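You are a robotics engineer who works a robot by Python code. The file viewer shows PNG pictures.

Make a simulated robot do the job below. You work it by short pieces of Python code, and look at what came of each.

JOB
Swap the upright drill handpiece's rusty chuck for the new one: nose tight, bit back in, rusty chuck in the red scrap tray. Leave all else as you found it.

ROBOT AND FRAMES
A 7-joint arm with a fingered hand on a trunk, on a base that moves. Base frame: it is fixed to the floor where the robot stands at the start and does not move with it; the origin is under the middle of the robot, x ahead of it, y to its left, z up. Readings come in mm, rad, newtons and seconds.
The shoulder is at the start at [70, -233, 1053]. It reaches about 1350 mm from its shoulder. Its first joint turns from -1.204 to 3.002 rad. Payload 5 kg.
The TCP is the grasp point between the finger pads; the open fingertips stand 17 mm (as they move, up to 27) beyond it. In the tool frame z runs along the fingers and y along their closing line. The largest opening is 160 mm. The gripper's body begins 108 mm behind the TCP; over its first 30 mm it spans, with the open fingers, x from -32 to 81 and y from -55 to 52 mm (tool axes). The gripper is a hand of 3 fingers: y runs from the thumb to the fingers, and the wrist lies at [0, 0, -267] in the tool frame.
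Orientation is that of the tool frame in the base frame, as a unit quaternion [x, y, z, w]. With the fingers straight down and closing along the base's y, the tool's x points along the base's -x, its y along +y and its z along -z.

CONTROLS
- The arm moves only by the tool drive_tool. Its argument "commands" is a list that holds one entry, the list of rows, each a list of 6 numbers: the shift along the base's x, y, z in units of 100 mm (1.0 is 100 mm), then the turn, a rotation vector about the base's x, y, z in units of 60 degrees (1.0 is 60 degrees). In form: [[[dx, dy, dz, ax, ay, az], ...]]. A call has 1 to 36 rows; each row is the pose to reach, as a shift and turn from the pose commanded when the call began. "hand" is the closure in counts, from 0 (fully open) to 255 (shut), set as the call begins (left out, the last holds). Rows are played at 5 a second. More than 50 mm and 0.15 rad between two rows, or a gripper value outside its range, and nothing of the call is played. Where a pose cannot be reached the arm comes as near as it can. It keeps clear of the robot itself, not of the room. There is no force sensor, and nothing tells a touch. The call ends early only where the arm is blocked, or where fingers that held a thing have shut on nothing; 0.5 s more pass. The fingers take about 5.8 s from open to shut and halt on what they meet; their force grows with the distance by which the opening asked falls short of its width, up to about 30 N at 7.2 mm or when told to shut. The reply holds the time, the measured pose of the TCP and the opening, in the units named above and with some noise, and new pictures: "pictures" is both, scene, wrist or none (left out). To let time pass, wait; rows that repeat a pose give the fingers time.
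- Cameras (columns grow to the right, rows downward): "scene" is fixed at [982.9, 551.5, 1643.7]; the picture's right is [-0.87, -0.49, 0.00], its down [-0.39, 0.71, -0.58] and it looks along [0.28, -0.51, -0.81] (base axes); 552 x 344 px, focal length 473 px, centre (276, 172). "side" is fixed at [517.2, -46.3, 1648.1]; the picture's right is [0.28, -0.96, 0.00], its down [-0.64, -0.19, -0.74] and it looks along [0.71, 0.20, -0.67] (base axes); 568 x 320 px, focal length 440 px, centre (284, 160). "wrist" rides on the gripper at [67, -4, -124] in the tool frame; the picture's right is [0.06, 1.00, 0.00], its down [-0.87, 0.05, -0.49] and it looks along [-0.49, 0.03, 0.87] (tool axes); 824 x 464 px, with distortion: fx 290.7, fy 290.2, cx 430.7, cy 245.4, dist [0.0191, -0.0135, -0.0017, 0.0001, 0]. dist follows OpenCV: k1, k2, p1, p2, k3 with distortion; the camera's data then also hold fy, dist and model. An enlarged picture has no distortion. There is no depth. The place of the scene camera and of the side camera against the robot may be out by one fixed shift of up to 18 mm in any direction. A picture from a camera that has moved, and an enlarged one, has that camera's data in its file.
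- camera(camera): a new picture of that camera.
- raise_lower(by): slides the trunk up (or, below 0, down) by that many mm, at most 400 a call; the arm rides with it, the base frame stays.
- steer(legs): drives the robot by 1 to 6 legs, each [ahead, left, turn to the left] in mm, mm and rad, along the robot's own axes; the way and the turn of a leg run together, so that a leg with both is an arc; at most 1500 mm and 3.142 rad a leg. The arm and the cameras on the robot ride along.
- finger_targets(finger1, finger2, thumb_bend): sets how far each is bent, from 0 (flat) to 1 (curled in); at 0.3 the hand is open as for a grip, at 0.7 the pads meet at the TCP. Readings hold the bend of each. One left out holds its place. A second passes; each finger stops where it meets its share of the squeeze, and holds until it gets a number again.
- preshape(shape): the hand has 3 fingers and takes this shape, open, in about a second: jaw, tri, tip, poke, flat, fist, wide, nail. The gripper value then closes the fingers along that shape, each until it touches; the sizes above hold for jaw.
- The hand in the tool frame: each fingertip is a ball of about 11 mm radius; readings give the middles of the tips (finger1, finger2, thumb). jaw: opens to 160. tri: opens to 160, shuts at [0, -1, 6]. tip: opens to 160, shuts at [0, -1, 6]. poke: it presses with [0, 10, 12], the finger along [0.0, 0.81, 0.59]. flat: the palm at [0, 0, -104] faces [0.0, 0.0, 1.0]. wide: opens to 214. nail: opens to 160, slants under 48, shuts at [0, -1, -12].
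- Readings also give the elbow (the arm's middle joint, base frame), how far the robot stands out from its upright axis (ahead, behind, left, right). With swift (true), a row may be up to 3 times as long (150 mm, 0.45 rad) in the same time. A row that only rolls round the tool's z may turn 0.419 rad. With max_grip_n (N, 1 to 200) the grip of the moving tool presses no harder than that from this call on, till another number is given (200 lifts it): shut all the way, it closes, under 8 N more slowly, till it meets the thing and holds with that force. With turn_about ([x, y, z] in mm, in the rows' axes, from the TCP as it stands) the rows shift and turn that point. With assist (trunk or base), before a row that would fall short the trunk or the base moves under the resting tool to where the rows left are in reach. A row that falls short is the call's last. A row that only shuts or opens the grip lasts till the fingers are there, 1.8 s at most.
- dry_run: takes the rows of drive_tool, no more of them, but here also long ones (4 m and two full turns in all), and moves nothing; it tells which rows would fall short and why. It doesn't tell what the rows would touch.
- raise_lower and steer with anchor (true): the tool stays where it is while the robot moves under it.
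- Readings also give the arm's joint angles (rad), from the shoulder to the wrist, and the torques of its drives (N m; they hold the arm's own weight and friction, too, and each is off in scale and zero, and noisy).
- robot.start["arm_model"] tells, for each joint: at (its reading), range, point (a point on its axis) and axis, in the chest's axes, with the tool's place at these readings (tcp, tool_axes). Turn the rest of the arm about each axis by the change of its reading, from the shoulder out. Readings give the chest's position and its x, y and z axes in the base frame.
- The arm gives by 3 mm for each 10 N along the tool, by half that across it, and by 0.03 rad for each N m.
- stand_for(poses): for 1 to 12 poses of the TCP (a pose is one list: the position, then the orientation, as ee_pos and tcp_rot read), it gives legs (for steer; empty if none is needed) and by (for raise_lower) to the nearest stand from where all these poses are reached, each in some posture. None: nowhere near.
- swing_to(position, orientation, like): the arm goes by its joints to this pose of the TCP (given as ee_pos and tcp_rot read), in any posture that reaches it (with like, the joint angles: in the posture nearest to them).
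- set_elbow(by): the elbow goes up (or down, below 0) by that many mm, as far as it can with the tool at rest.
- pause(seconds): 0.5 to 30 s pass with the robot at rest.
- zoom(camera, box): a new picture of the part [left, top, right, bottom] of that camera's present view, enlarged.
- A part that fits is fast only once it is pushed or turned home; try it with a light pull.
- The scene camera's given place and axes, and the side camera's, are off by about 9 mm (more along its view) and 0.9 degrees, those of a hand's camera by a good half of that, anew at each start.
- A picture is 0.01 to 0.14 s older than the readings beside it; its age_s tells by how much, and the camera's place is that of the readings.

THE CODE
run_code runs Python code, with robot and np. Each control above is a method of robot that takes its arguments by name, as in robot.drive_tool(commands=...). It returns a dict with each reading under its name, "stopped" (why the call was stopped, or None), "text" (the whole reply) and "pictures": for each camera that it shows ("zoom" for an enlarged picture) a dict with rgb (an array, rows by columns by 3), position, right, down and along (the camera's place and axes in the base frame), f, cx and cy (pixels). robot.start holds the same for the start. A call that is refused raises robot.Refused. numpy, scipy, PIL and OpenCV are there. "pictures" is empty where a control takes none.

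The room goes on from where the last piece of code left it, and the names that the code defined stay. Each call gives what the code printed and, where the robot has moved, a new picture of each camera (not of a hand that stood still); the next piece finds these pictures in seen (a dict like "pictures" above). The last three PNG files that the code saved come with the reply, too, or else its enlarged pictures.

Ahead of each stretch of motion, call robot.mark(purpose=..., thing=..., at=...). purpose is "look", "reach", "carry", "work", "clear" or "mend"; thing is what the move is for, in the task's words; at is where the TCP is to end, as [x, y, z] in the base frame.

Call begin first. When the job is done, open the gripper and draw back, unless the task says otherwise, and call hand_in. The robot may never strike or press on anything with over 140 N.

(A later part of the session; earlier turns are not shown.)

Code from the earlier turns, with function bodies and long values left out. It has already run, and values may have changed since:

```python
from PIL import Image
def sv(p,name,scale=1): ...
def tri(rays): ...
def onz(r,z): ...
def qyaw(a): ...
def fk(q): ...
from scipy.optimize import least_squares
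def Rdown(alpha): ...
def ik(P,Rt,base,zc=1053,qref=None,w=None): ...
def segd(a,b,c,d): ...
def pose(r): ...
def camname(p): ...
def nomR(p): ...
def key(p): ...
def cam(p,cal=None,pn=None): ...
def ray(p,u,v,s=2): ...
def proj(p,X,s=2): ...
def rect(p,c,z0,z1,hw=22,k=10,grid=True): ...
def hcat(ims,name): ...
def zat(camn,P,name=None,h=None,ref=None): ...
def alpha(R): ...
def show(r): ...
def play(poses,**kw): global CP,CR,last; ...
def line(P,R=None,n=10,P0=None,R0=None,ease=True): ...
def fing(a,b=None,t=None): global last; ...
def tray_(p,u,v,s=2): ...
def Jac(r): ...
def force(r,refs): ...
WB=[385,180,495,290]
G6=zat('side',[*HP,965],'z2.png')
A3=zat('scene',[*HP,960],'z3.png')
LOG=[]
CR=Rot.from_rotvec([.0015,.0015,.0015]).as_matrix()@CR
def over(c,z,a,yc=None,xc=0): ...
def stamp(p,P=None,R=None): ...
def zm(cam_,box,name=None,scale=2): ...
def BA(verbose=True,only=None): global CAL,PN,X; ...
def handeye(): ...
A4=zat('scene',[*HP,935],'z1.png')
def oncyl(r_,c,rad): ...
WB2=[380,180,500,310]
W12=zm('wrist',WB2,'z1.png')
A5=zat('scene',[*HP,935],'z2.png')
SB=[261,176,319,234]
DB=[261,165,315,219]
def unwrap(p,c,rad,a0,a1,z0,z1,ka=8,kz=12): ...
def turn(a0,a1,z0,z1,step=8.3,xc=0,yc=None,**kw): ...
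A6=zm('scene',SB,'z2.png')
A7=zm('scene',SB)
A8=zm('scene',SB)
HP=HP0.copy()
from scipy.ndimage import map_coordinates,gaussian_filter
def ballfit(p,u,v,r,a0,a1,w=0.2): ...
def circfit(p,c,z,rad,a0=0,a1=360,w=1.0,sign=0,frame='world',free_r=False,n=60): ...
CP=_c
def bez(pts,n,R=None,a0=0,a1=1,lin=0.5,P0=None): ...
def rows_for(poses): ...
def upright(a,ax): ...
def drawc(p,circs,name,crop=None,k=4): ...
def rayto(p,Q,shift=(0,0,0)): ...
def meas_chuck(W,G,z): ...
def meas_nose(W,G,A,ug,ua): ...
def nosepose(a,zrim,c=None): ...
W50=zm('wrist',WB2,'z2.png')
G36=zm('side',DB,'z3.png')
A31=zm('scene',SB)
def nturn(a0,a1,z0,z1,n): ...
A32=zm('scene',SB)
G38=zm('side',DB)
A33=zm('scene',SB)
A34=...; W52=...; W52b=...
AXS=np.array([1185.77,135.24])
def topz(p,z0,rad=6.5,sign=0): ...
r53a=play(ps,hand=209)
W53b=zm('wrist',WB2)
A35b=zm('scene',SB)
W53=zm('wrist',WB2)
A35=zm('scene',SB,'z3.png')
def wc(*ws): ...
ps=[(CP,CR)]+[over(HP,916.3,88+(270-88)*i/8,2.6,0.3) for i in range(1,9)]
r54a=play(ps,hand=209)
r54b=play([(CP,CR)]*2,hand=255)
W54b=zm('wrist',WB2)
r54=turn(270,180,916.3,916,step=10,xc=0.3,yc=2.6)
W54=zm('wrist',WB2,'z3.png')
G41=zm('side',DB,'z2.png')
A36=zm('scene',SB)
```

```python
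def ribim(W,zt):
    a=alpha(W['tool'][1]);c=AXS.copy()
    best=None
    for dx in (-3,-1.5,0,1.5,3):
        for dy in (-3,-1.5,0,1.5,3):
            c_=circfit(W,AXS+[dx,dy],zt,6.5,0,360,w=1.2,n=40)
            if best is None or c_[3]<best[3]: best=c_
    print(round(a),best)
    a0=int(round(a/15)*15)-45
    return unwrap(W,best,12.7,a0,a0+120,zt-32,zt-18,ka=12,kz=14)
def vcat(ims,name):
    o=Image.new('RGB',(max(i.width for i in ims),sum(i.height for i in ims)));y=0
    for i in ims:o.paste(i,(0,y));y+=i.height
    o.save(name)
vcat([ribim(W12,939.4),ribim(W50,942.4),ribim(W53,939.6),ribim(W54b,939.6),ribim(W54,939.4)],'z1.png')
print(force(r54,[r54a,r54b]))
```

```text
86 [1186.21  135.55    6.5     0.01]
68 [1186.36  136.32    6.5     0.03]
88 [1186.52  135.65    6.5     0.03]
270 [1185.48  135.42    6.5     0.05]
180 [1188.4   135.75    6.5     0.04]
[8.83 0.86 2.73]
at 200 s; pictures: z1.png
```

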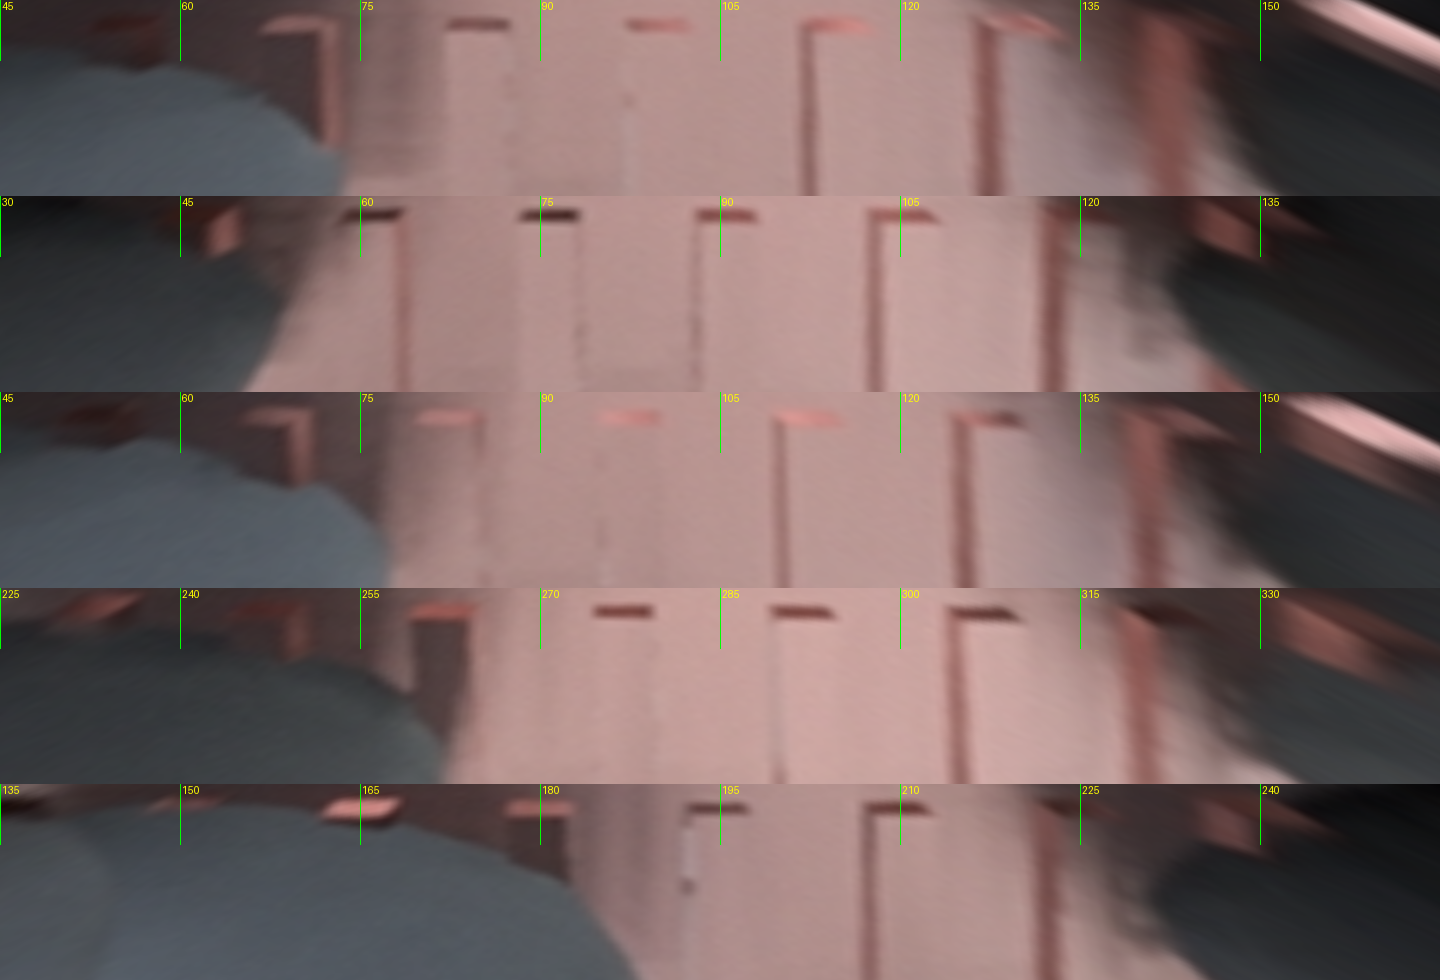

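```python
robot.mark(purpose='work',thing='nose',at=[float(x) for x in over(HP,916,158,2.6,0.3)[0]])
r55a=play([(CP,CR)],hand=212)
r55b=play([(CP,CR)]*2,hand=255)
W55b=zm('wrist',WB2)
r55=turn(180,158,916,916,step=7.5,xc=0.3,yc=2.6)
W55=zm('wrist',WB2);G42=zm('side',DB,'z2.png');A37=zm('scene',SB,'z3.png')
print(topz(A37,939.4,3.3,1),topz(G42,939.4),force(r55,[r55a,r55b]))
vcat([ribim(W54,939.4),ribim(W55b,939.4),ribim(W55,939.4)],'z1.png')
```

```text
t 201.0 stop None pos [1186.3  132.5  916.5] err [ 0.17 -0.1   0.5 ] rot err [-2.  2.  2.] a 180.1 w 29.5
  tips [[14.7, 25.4, 6.0], [-14.6, 24.0, 5.7], [0.7, -26.1, 4.3]] q [ 2.29  0.48 -2.11  1.89 -1.22  0.54  1.33] tq [50.4  -4.57 16.16 -8.17 -0.05 -0.03 -0.66] elb [933.1, -211.8, 1378.8] chest 1052.7
t 202.4 stop None pos [1185.3  132.1  916.4] err [-0.83 -0.5   0.4 ] rot err [-2.  2.  2.] a 180.1 w 15.0
  tips [[14.7, 17.1, 5.1], [-14.7, 15.9, 5.1], [0.3, -17.8, 4.5]] q [ 2.29  0.48 -2.11  1.89 -1.22  0.54  1.33] tq [51.57 -5.11 16.56 -8.12 -0.16 -0.15 -0.49] elb [934.3, -211.4, 1374.4] chest 1052.6
t 203.6 stop None pos [1183.7  132.8  916.3] err [-1.44  0.13  0.3 ] rot err [ 3.55 -2.73  9.59] a 158.5 w 12.8
  tips [[15.5, 14.6, 5.3], [-15.1, 16.8, 7.5], [0.4, -16.5, 3.7]] q [ 2.27  0.5  -2.08  1.9  -1.25  0.52  1.71] tq [52.01 -2.21 15.67 -8.38 -0.8  -1.28 -0.18] elb [939.2, -218.7, 1369.1] chest 1052.9
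(array([1185.75,  135.23,  939.31]), np.float64(0.04976452215146976)) (array([1185.79,  135.15,  939.46]), np.float64(0.07981264903160534)) [ 3.17 -2.97 -1.6 ]
180 [1188.4   135.75    6.5     0.04]
180 [1185.41  136.21    6.5     0.04]
158 [1187.01  136.25    6.5     0.06]
at 204 s; pictures: scene, wrist, side, z2.png, z3.png, z1.png
```

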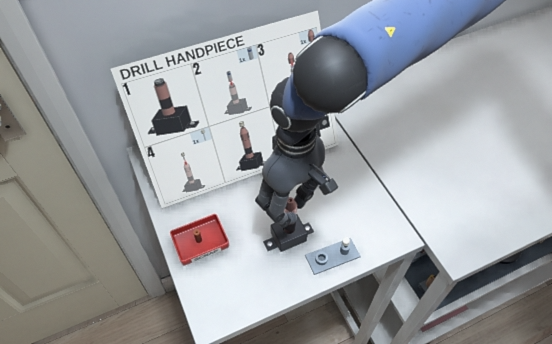

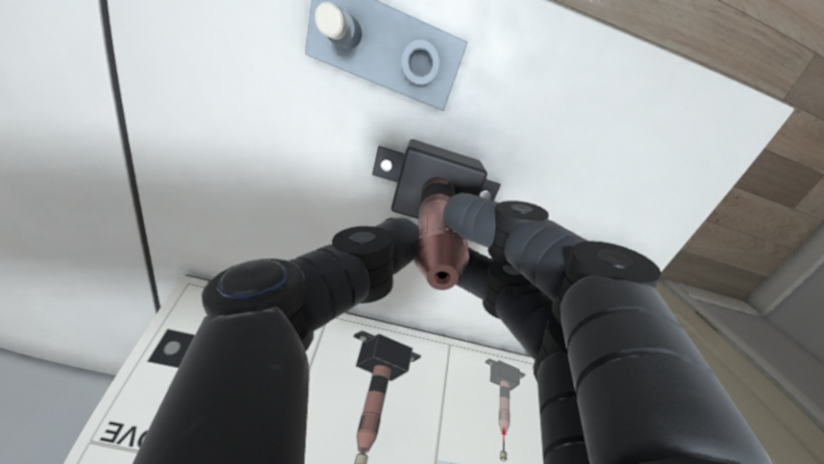

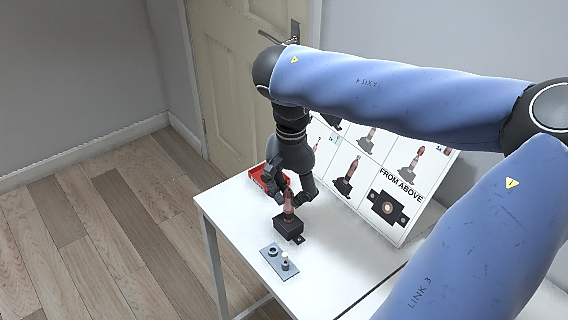

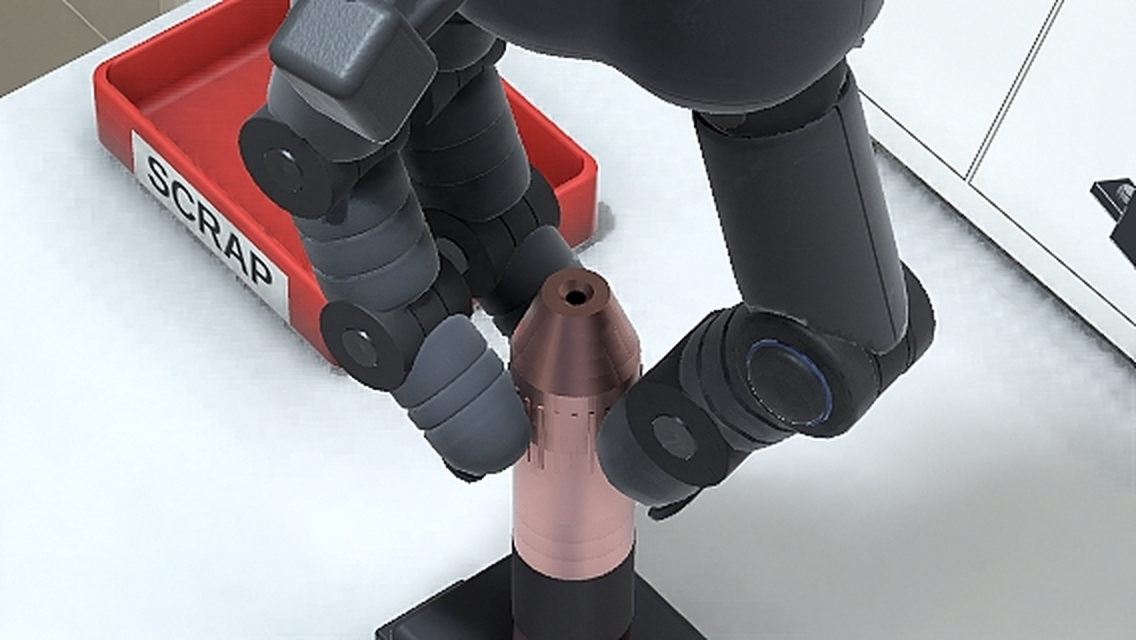

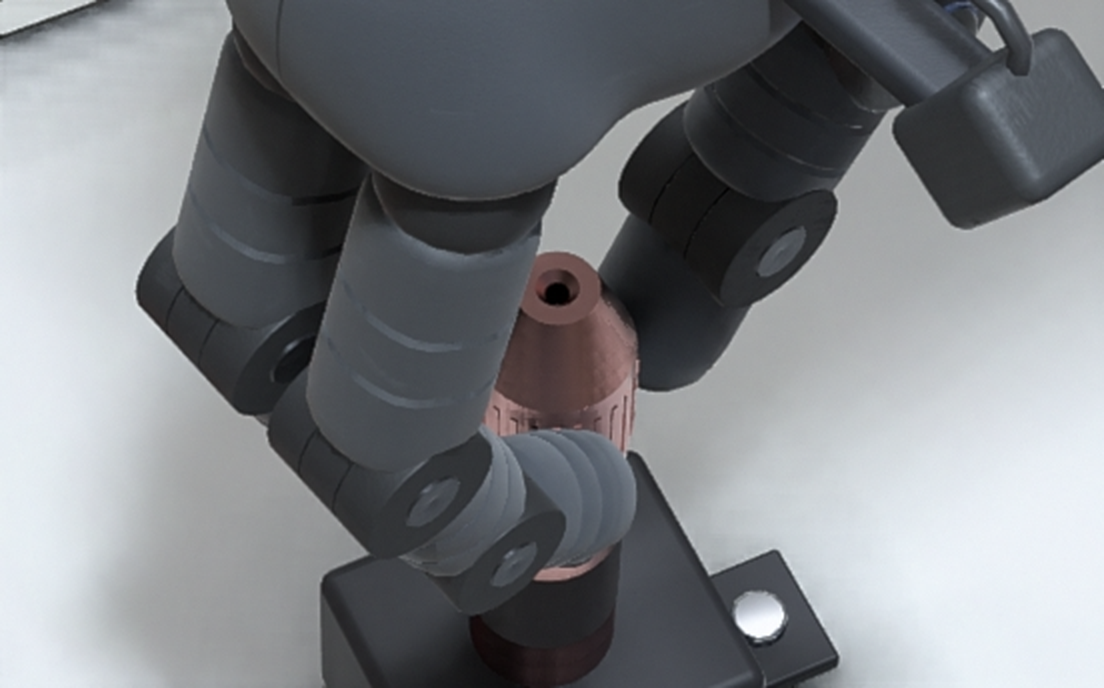

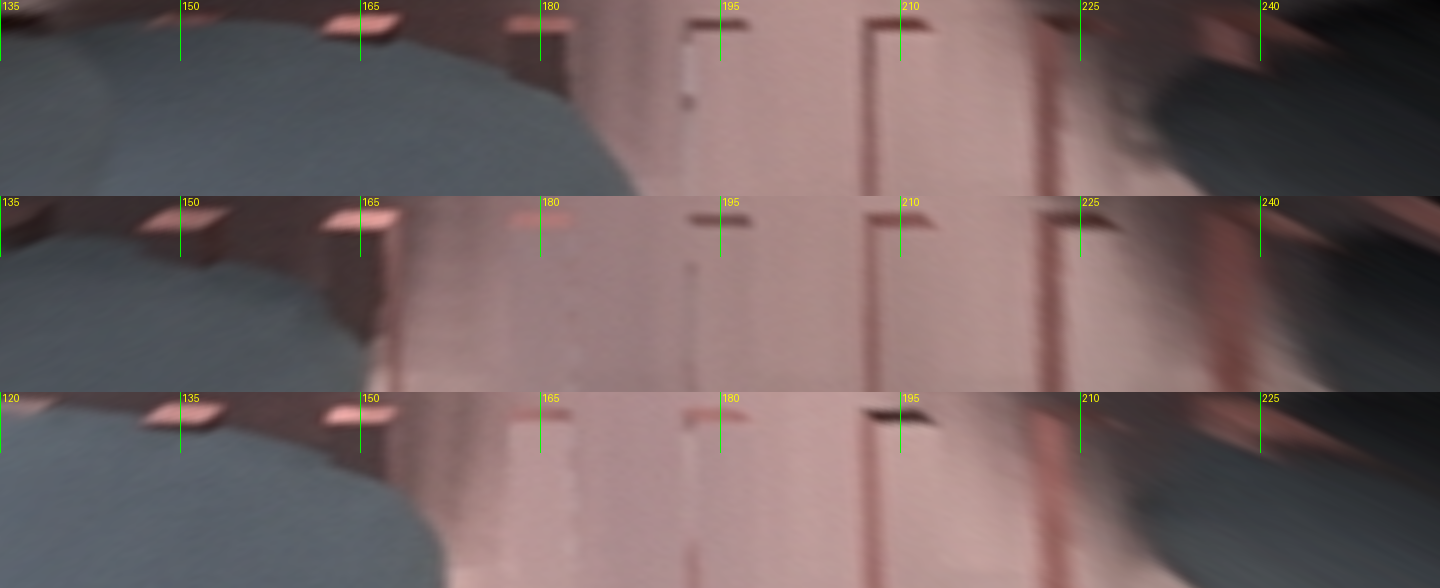

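```python
BT=np.array([1075.8,112.3,853])
G43=zat('side',BT-[0,0,15],'z1.png');A38=zat('scene',BT-[0,0,15],'z2.png');W56=zat('wrist',BT,'z3.png')
def headfit(G,A,T0,rad=7.0):
    z=T0[2]
    for it in range(2):
        cg=circfit(G,T0,z,rad,0,360,w=1.2,free_r=True);ca=circfit(A,T0,z,rad,0,360,w=1.2,free_r=True)
        T0,e=tri([rayto(A,np.r_[ca[:2],z]),rayto(G,np.r_[cg[:2],z])]);print(cg,ca,T0,e);z=T0[2]
    return T0
BT=headfit(G43,A38,BT)
print(proj(G43,BT),proj(A38,BT))
```

```text
[1074.79  111.86    6.94    0.11] [1075.66  113.18    6.92    0.09] [1075.89  112.22  851.32] [0.07 0.07]
[1075.96  112.19    6.96    0.11] [1075.84  112.28    6.93    0.09] [1075.89  112.23  851.32] [0.07 0.07]
[565.68 279.53] [566.21 300.56]
at 204 s; pictures: z1.png, z2.png, z3.png
```

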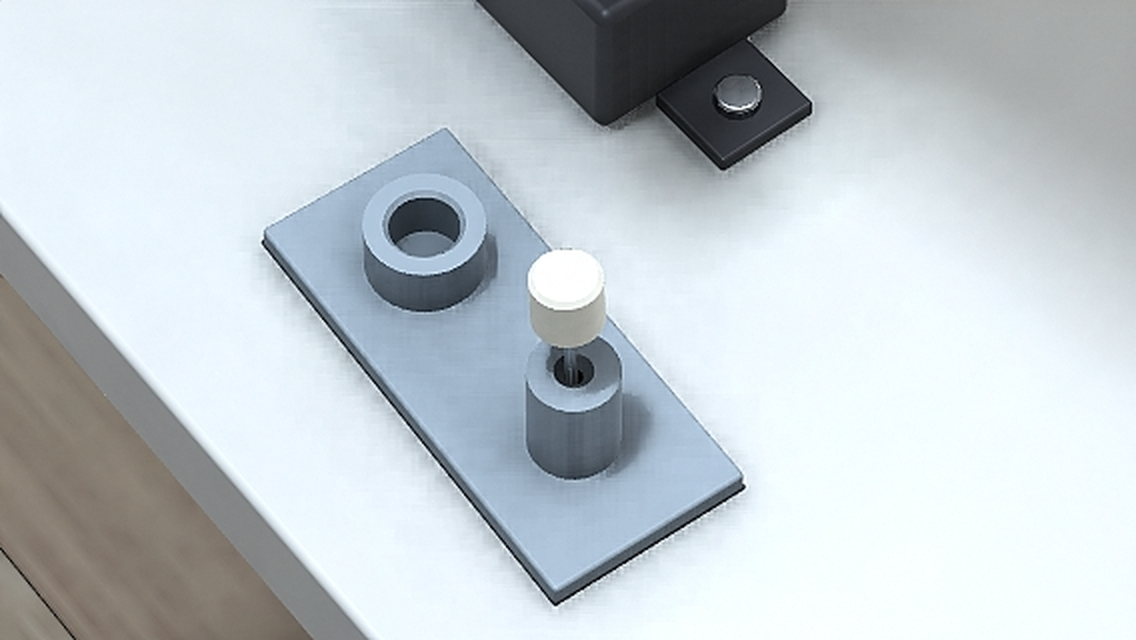

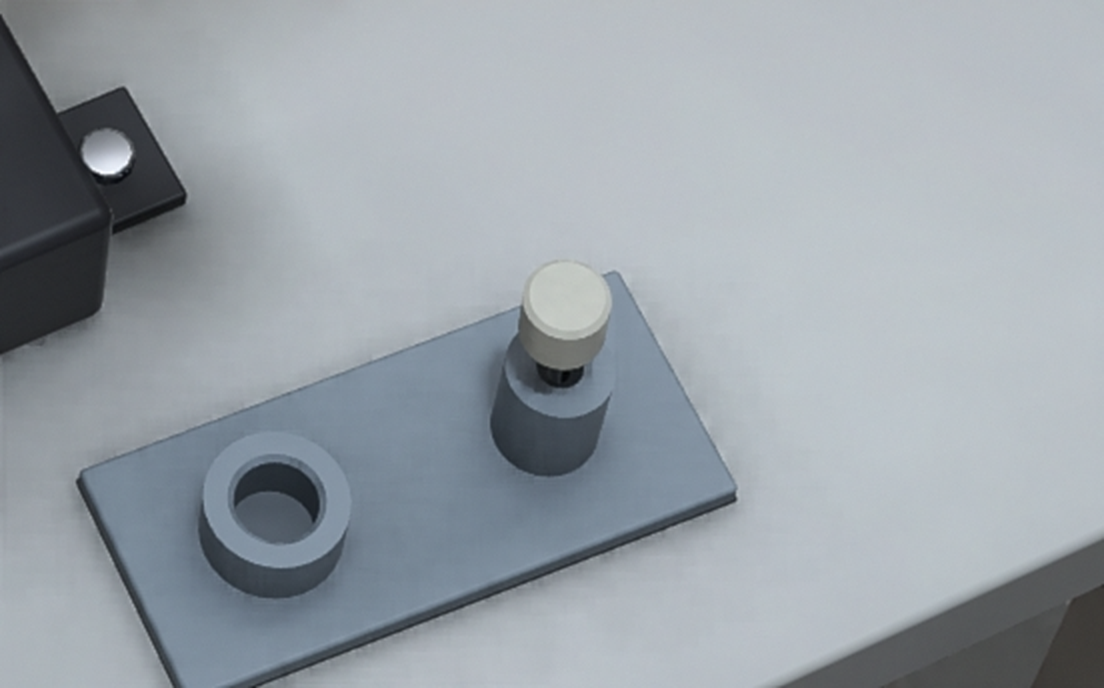

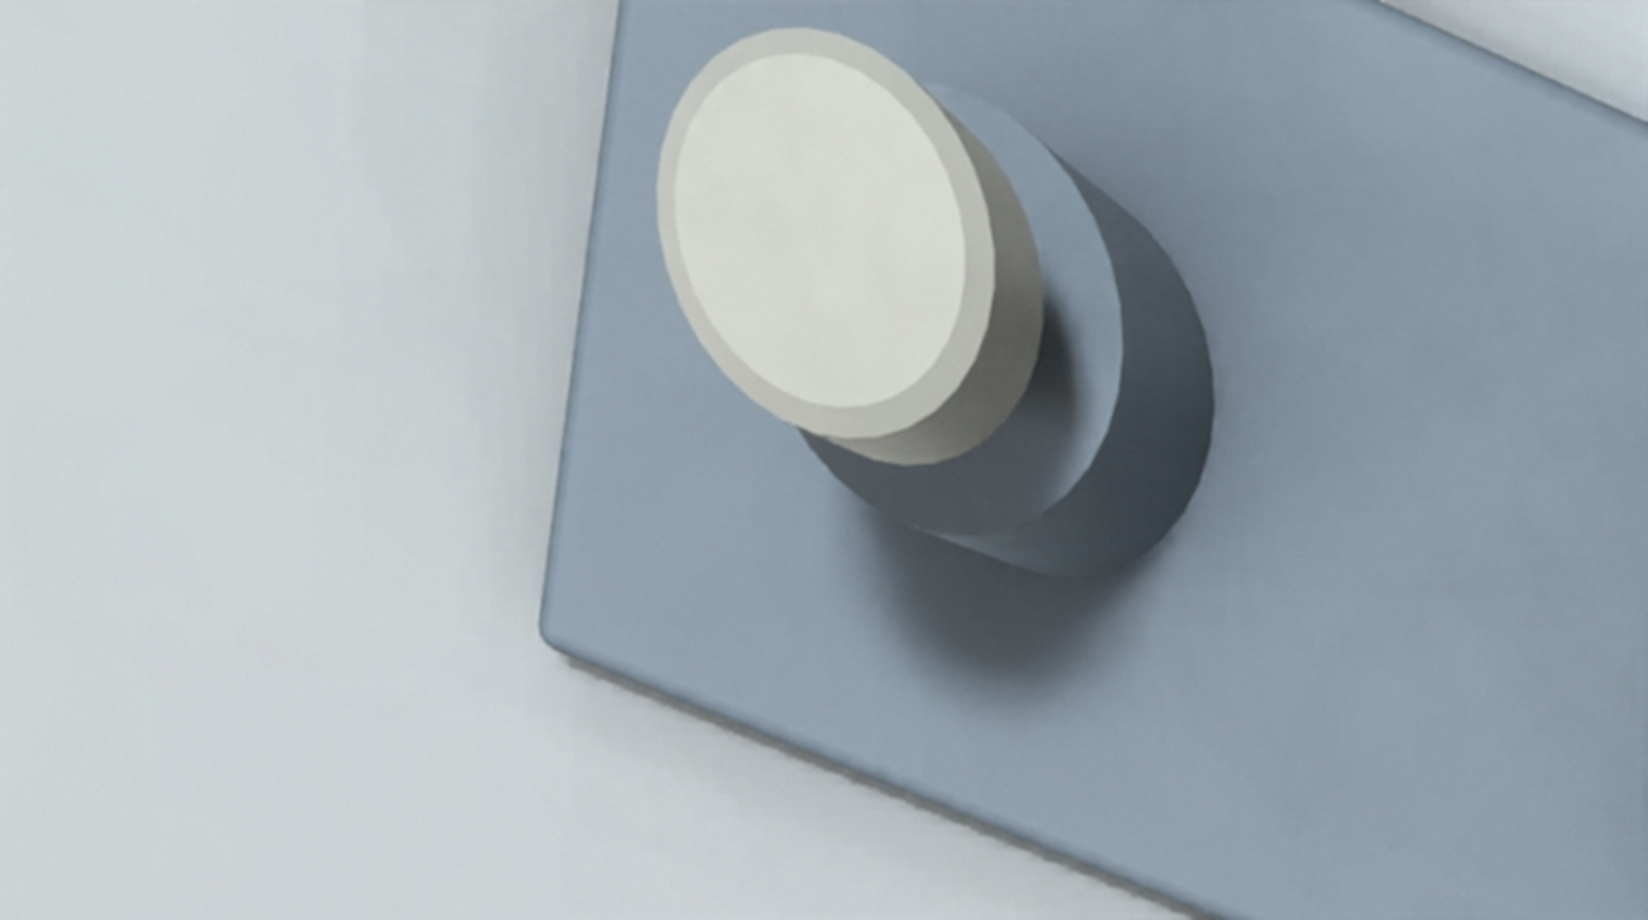

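```python
AB=146
Pg,Rg=over(BT,853,AB,2.2,7.3)
robot.mark(purpose='clear',thing='nose',at=[float(CP[0]),float(CP[1]),964.0])
r56a=play([(CP,CR)]+line(np.r_[CP[:2],964],n=5),hand=209)
robot.mark(purpose='reach',thing='bit',at=[float(x) for x in Pg])
ps=bez([np.r_[CP[:2]*0.7+Pg[:2]*0.3,985],np.r_[Pg[:2],965],np.r_[Pg[:2],866]],12,R=Rg)
print(np.array([p_[0] for p_ in ps]))
r56=play(ps,hand=218)
W57=zm('wrist',WB,'z1.png');G44=zat('side',BT-[0,0,5],'z2.png');A39=zat('scene',BT-[0,0,5],'z3.png')
for z_ in (850.3,851.3,852.3,853.3,854.3):
    c_=circfit(W57,BT,z_,7,0,360,w=2.0,free_r=True);print(z_,c_,CR.T@(np.r_[c_[:2],z_]-CP))
```

```text
t 206.6 stop None pos [1185.2  133.4  964.9] err [0.06 0.73 0.9 ] rot err [-0.76 -3.93 -2.58] a 157.9 w 28.8
  tips [[14.9, 25.3, 7.1], [-15.4, 25.5, 6.2], [-0.2, -27.4, 4.8]] q [ 2.37  0.47 -2.13  1.87 -1.23  0.61  1.7 ] tq [49.57 -4.96 16.58 -9.5   0.   -0.23 -0.56] elb [911.8, -206.7, 1406.4] chest 1052.2
[[1183.24  132.2   965.19]
 [1177.53  130.76  967.98]
 [1167.83  128.31  970.7 ]
 [1154.35  124.91  971.4 ]
 [1138.17  120.82  968.27]
 [1121.18  116.53  960.  ]
 [1105.63  112.61  946.21]
 [1093.45  109.54  927.73]
 [1085.63  107.56  906.77]
 [1081.87  106.61  886.72]
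 [1080.8   106.34  871.75]
 [1080.71  106.32  866.  ]]
t 209.4 stop None pos [1080.5  107.9  864.5] err [-0.21  1.58 -1.5 ] rot err [-3.24  3.08  3.03] a 146.2 w 22.2
  tips [[15.5, 21.8, 6.8], [-14.1, 22.2, 5.4], [-0.6, -23.4, 5.6]] q [ 2.29  0.59 -2.1   2.18 -1.17  0.43  2.11] tq [46.64 -7.58 15.27 -6.28  0.17 -0.36 -0.48] elb [914.7, -268.5, 1359.8] chest 1051.5
850.3 [1077.27  110.15    7.18    0.08] [ 5.    1.25 15.7 ]
851.3 [1076.86  110.38    7.12    0.08] [ 5.47  1.21 14.7 ]
852.3 [1076.44  110.61    7.07    0.08] [ 5.94  1.17 13.7 ]
853.3 [1076.03  110.85    7.02    0.08] [ 6.41  1.14 12.7 ]
854.3 [1075.62  111.08    6.97    0.08] [ 6.88  1.1  11.7 ]
at 209 s; pictures: scene, wrist, side, z1.png, z2.png, z3.png
```

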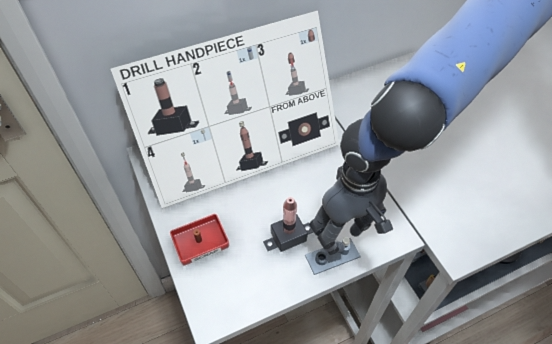

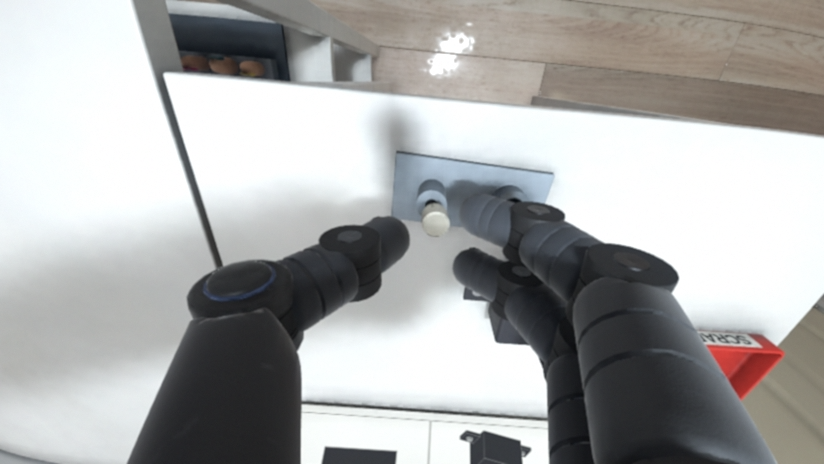

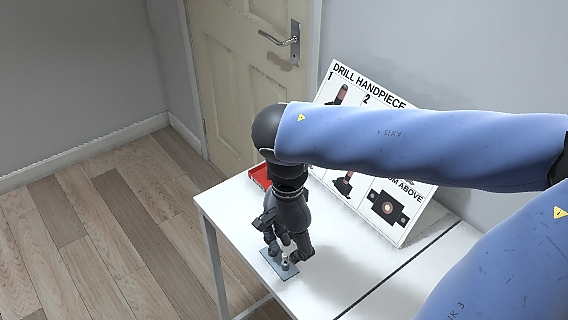

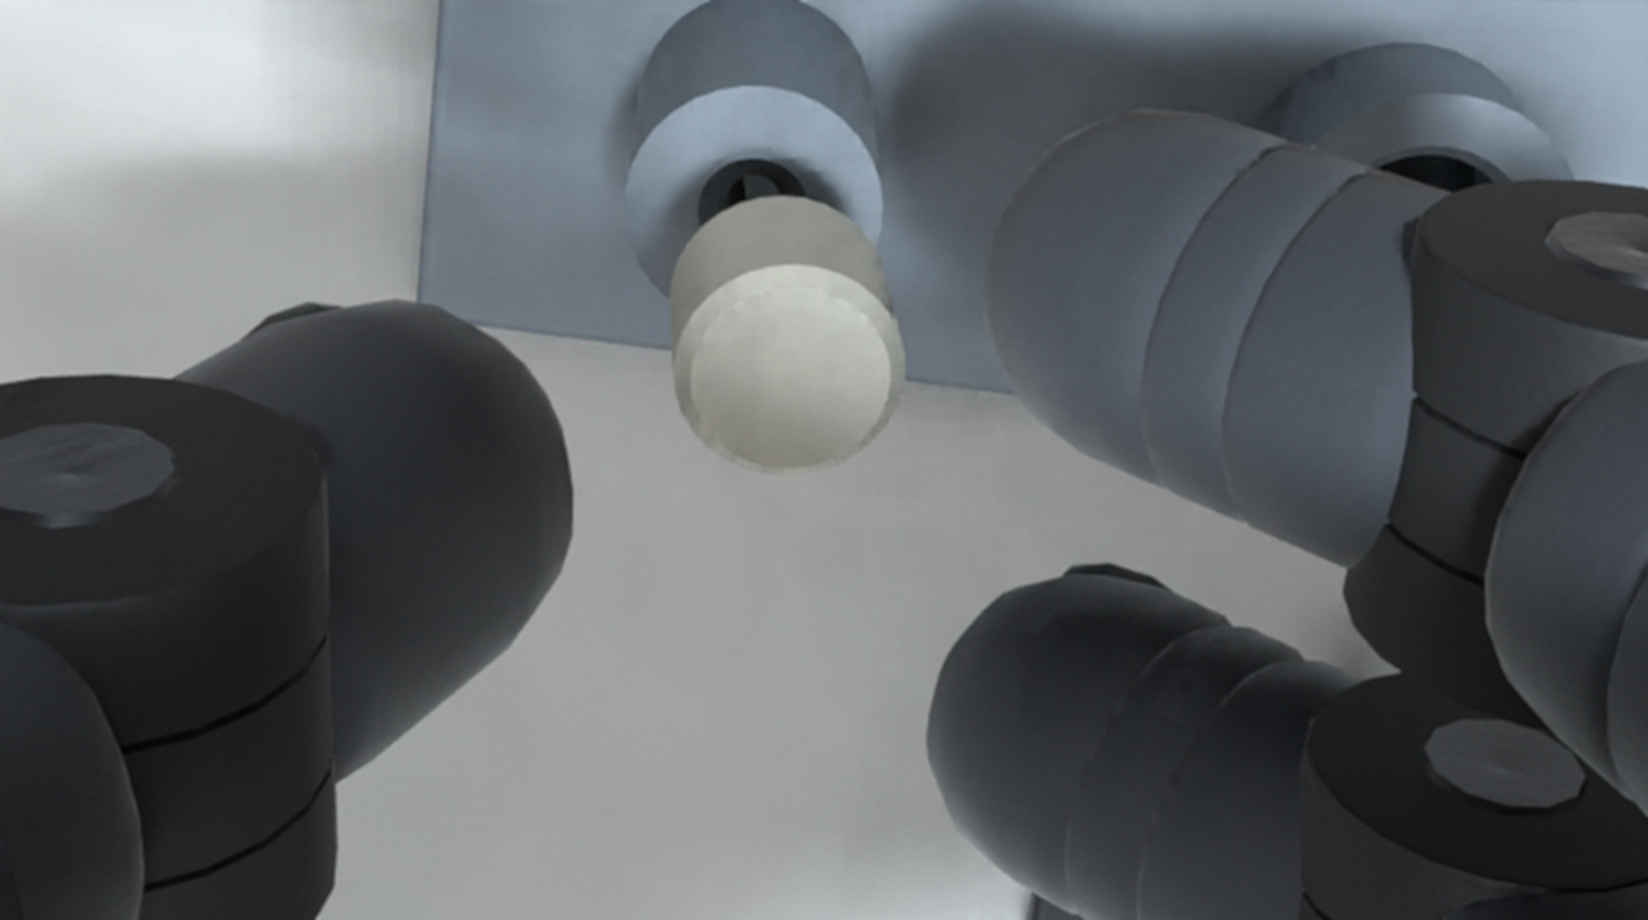

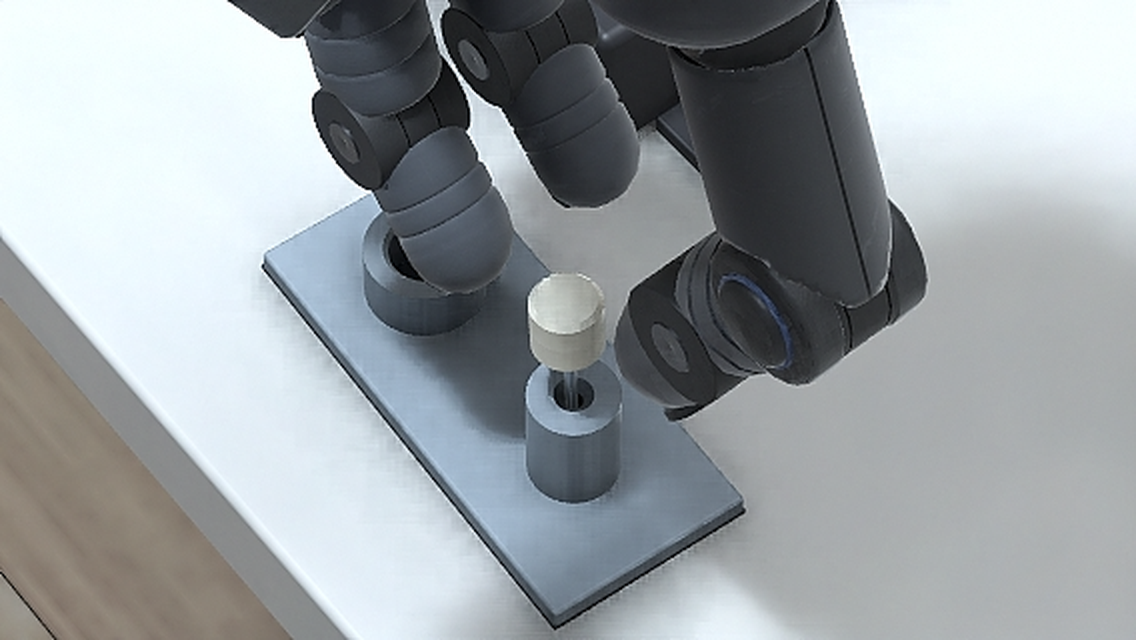

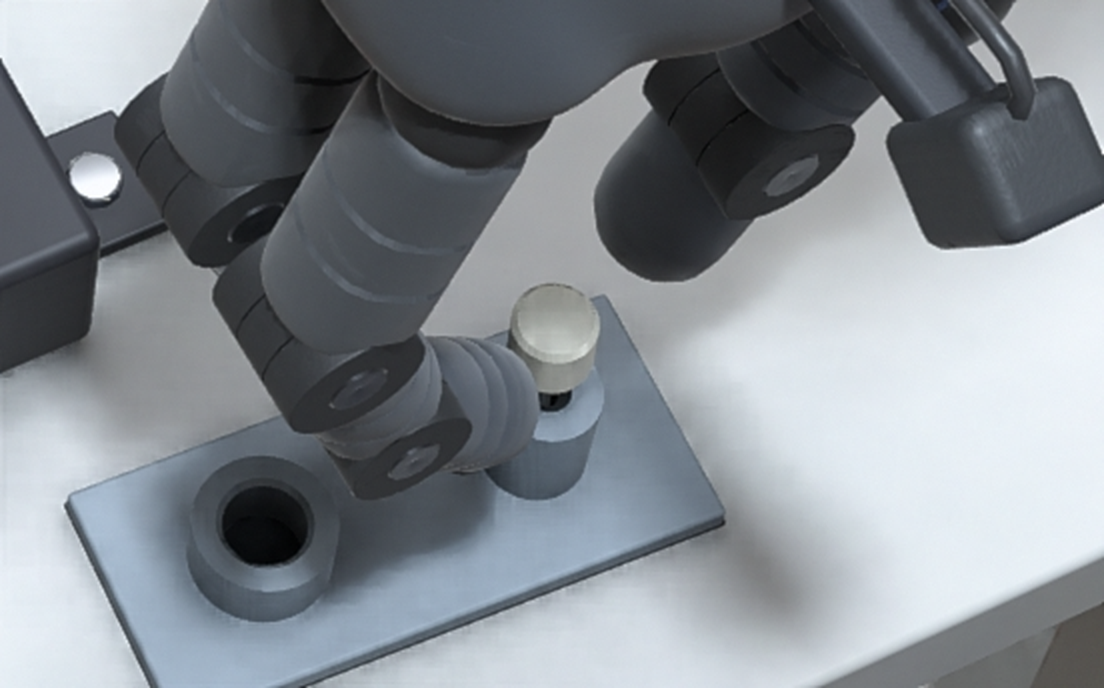

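```python
def ball2d(p,u,v,rpx,a0,a1,w=8):
    g=gaussian_filter(np.asarray(p['rgb']).astype(float),(0.6,0.6,0));c=np.array([u,v],float)
    for it in range(3):
        P=[]
        for a in np.radians(np.linspace(a0,a1,50)):
            rr=np.linspace(rpx-w,rpx+w,81);Q=np.c_[c[0]+rr*np.cos(a),c[1]+rr*np.sin(a)]
            I=np.stack([map_coordinates(g[...,k],[Q[:,1]/2-.5,Q[:,0]/2-.5],order=1) for k in range(3)],1);G=np.gradient(gaussian_filter(I,(2,0)),axis=0)
            P.append(Q[np.argmax(np.linalg.norm(G,axis=1))])
        P=np.array(P);s=least_squares(lambda x:np.linalg.norm(P-x,axis=1)-rpx,c,loss='cauchy',f_scale=0.7);c=s.x;w=max(3,w*.6)
    return c,np.median(abs(s.fun))
def rp(p,X,r=10.2):
    o,R=cam(p);return 2*p['f']*r/((np.array(X)-o)@R)[2]
f1=CP+CR@[15,22,6];th=CP+CR@[0,-23,5];f2=CP+CR@[-15,22,6]
print(proj(G44,f1),proj(A39,f1),proj(A39,th),proj(G44,f2),rp(G44,f1),rp(A39,f1))
cg,e1=ball2d(G44,455,236,rp(G44,f1),-10,130);ca,e2=ball2d(A39,476,402,rp(A39,f1),-60,60)
F1,e=tri([ray(G44,*cg),ray(A39,*ca)]);print(cg,ca,e1,e2,F1,e,F1-f1)
ct,e3=ball2d(A39,660,217,rp(A39,th),50,190);print(ct,e3,onz(ray(A39,*ct),F1[2]+1)-th)
print('head in tool via finger1',CR.T@(BT-F1)+[15,22,6])
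for nm_,ug,ua,uw in [('thumbcap',(665,346),(793,179),(72,470))]:
    Xc,e=tri([ray(G44,*ug),ray(A39,*ua)]);print(nm_,Xc,e,CR.T@(Xc-CP),onz(tray_(W57,*uw),(CR.T@(Xc-CP))[2]))
```

```text
[465.22 228.9 ] [478.75 388.78] [672.47 195.85] [589.18 145.1 ] 55.13867394910796 65.26267499897129
[456.34 238.9 ] [474.64 404.7 ] 0.7475524879782043 0.5516159560246692 [1080.17  134.43  857.11] [0.18 0.18] [-0.41  1.48 -2.89]
[664.18 218.56] 1.3282260908229837 [-0.22  2.78 -2.89]
head in tool via finger1 [ 6.13  1.2  11.79]
thumbcap [1050.77   87.05  881.78] [0.18 0.18] [ 14.04 -32.72 -15.78] [ 12.53 -34.48 -15.78]
at 209 s; pictures: none, as the robot has not moved
```

```python
Pg=CP+CR@[-0.7,-0.6,12.2]
r57=play(line(Pg,n=4),hand=224)
W58=zm('wrist',WB,'z1.png');G45=zat('side',BT-[0,0,5],'z2.png');A40=zat('scene',BT-[0,0,5],'z3.png')
for z_ in (-1,0,1,2):
    c_=circfit(W58,[7.3,2.2],z_,7,0,360,w=1.5,free_r=True,frame='tool');print(z_,c_)
f1=CP+CR@[15,19.5,6]+[-0.4,1,-2.3]
cg,e1=ball2d(G45,*proj(G45,f1),rp(G45,f1),-10,130,w=10);ca,e2=ball2d(A40,*proj(A40,f1),rp(A40,f1),-60,60,w=10)
F1b,e=tri([ray(G45,*cg),ray(A40,*ca)]);print(cg,ca,e1,e2,F1b,e,F1b-F1)
print('head in tool via finger1',CR.T@(BT-F1b)+[15,19.5,6])
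```

```text
t 210.4 stop None pos [1080.8  105.5  855.2] err [-0.16  0.07  1.4 ] rot err [-3.24  3.08  3.03] a 146.2 w 21.6
  tips [[14.5, 20.7, 6.2], [-15.7, 19.4, 5.6], [-0.3, -21.6, 3.6]] q [ 2.28  0.6  -2.11  2.19 -1.16  0.41  2.11] tq [45.67 -7.99 15.82 -5.39  0.04 -0.44 -0.45] elb [915.7, -270.0, 1350.4] chest 1051.5
-1 [9.01 2.76 6.8  0.06]
0 [8.51 2.82 6.86 0.07]
1 [8.01 2.87 6.92 0.06]
2 [7.5  2.92 6.98 0.06]
[474.4  285.49] [482.95 422.69] 0.4386605335012064 0.5408284251112008 [1079.04  130.73  845.57] [0.13 0.13] [ -1.13  -3.7  -11.54]
head in tool via finger1 [7.27 2.4  0.25]
at 210 s; pictures: scene, wrist, side, z1.png, z2.png, z3.png
```

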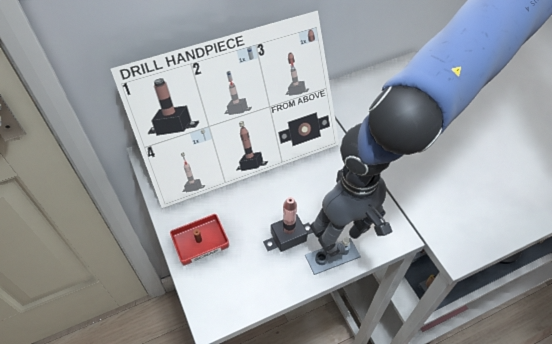

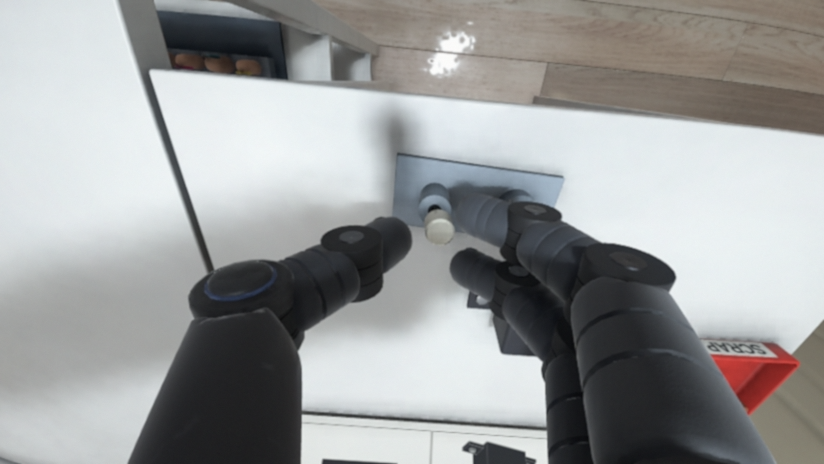

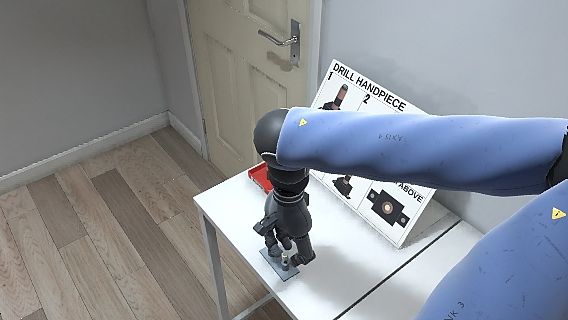

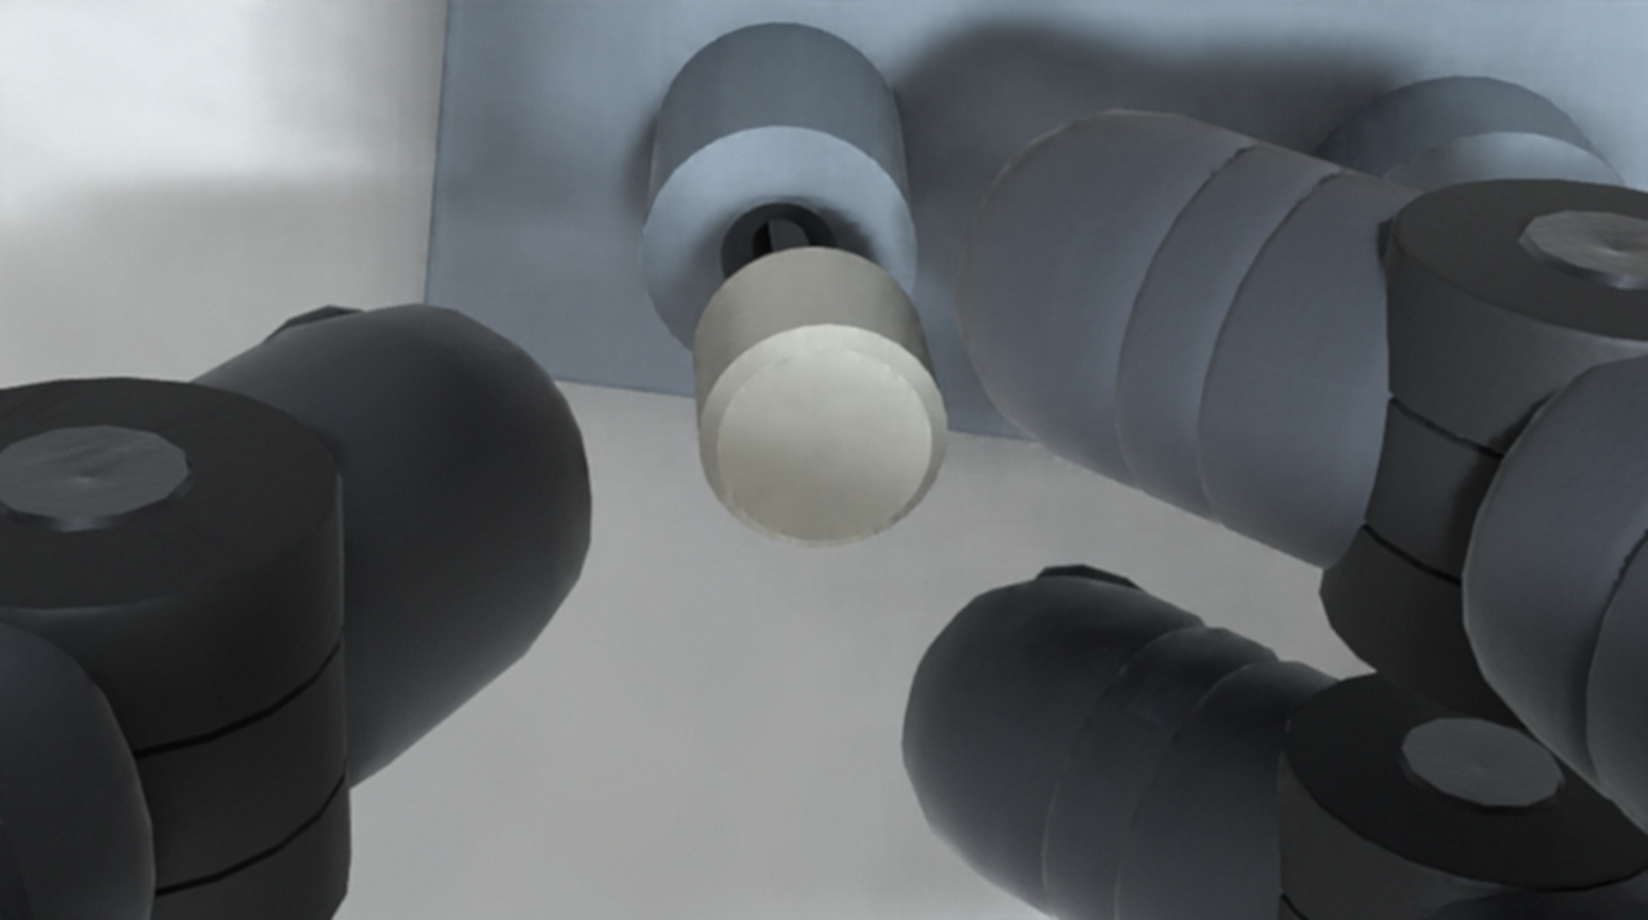

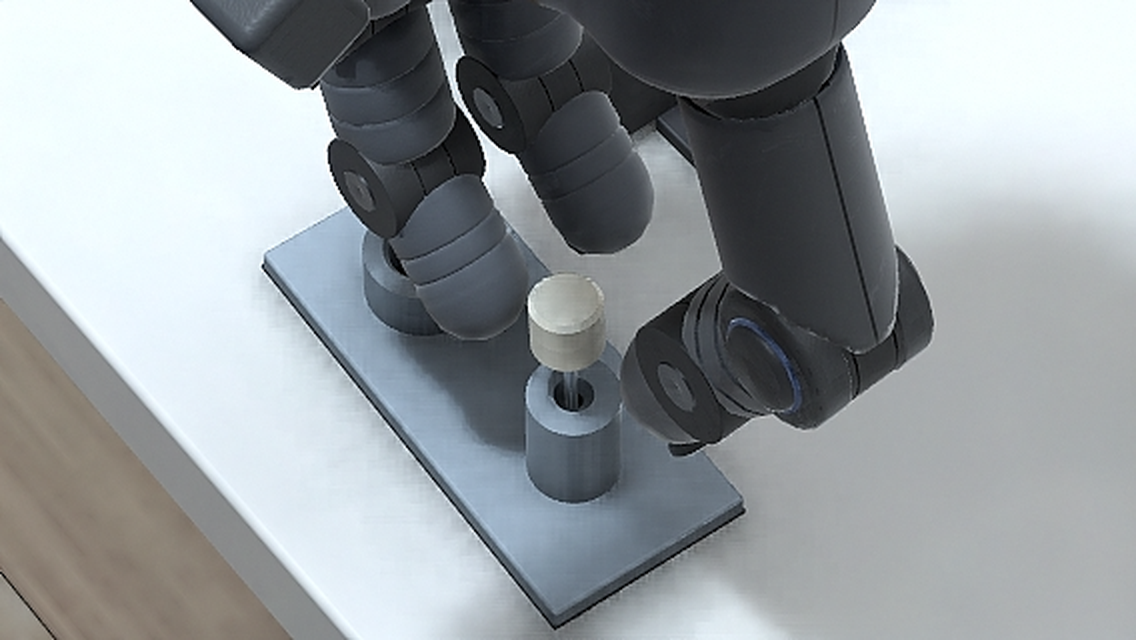

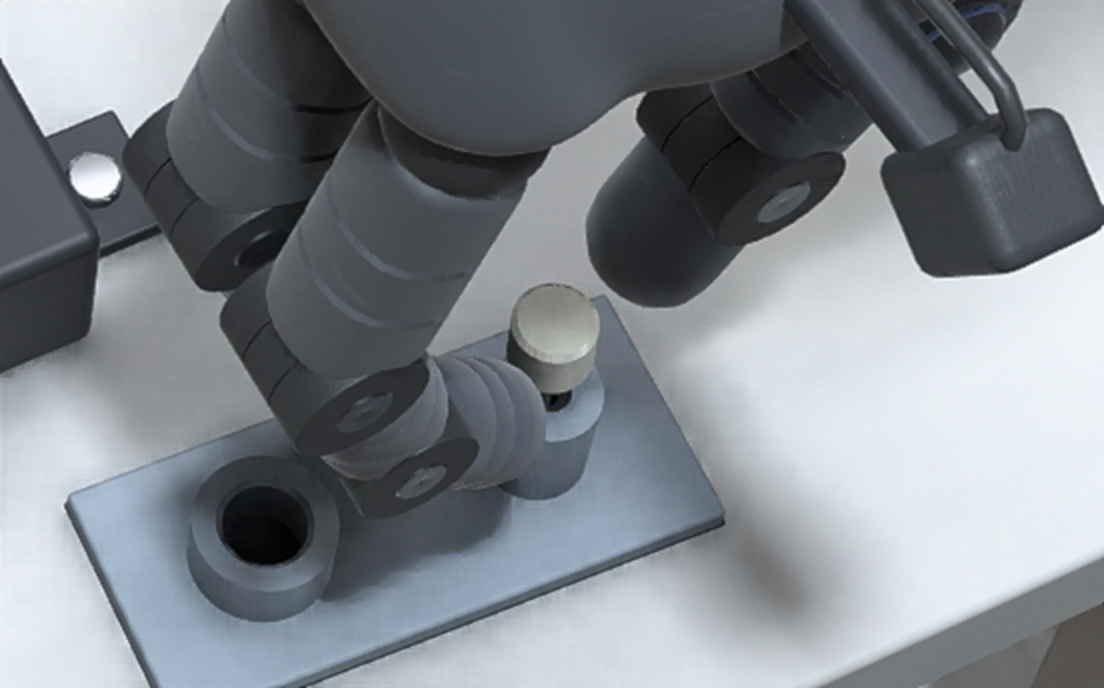

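```python
Pg=CP+CR@[0.3,0.4,0.4]
r58=play([(Pg,CR)]*7,hand=255,max_grip_n=10)
W59=zm('wrist',WB,'z1.png');G46=zat('side',BT-[0,0,5],'z2.png');A41=zat('scene',BT-[0,0,5],'z3.png')
for z_ in (0,1,2):
    c_=circfit(W59,[7.3,2.2],z_,7,0,360,w=1.5,free_r=True,frame='tool');print(z_,c_)
print(r58['bend'])
```

```text
t 213.2 stop None pos [1079.4  107.1  853.6] err [-1.53  1.17  0.2 ] rot err [-1.33  2.5   3.03] a 146.2 w 3.0
  tips [[14.7, 12.8, 5.6], [-15.3, 3.0, 3.7], [0.3, -13.5, 4.3]] q [ 2.28  0.6  -2.1   2.19 -1.16  0.41  2.11] tq [44.8  -8.63 15.32 -5.89  0.08 -0.4  -0.47] elb [915.7, -270.0, 1350.4] chest 1051.5
0 [5.69 2.61 6.73 0.08]
1 [5.15 2.66 6.79 0.09]
2 [4.94 2.77 6.86 0.1 ]
[0.69, 0.73, 0.69]
at 213 s; pictures: scene, wrist, side, z1.png, z2.png, z3.png
```

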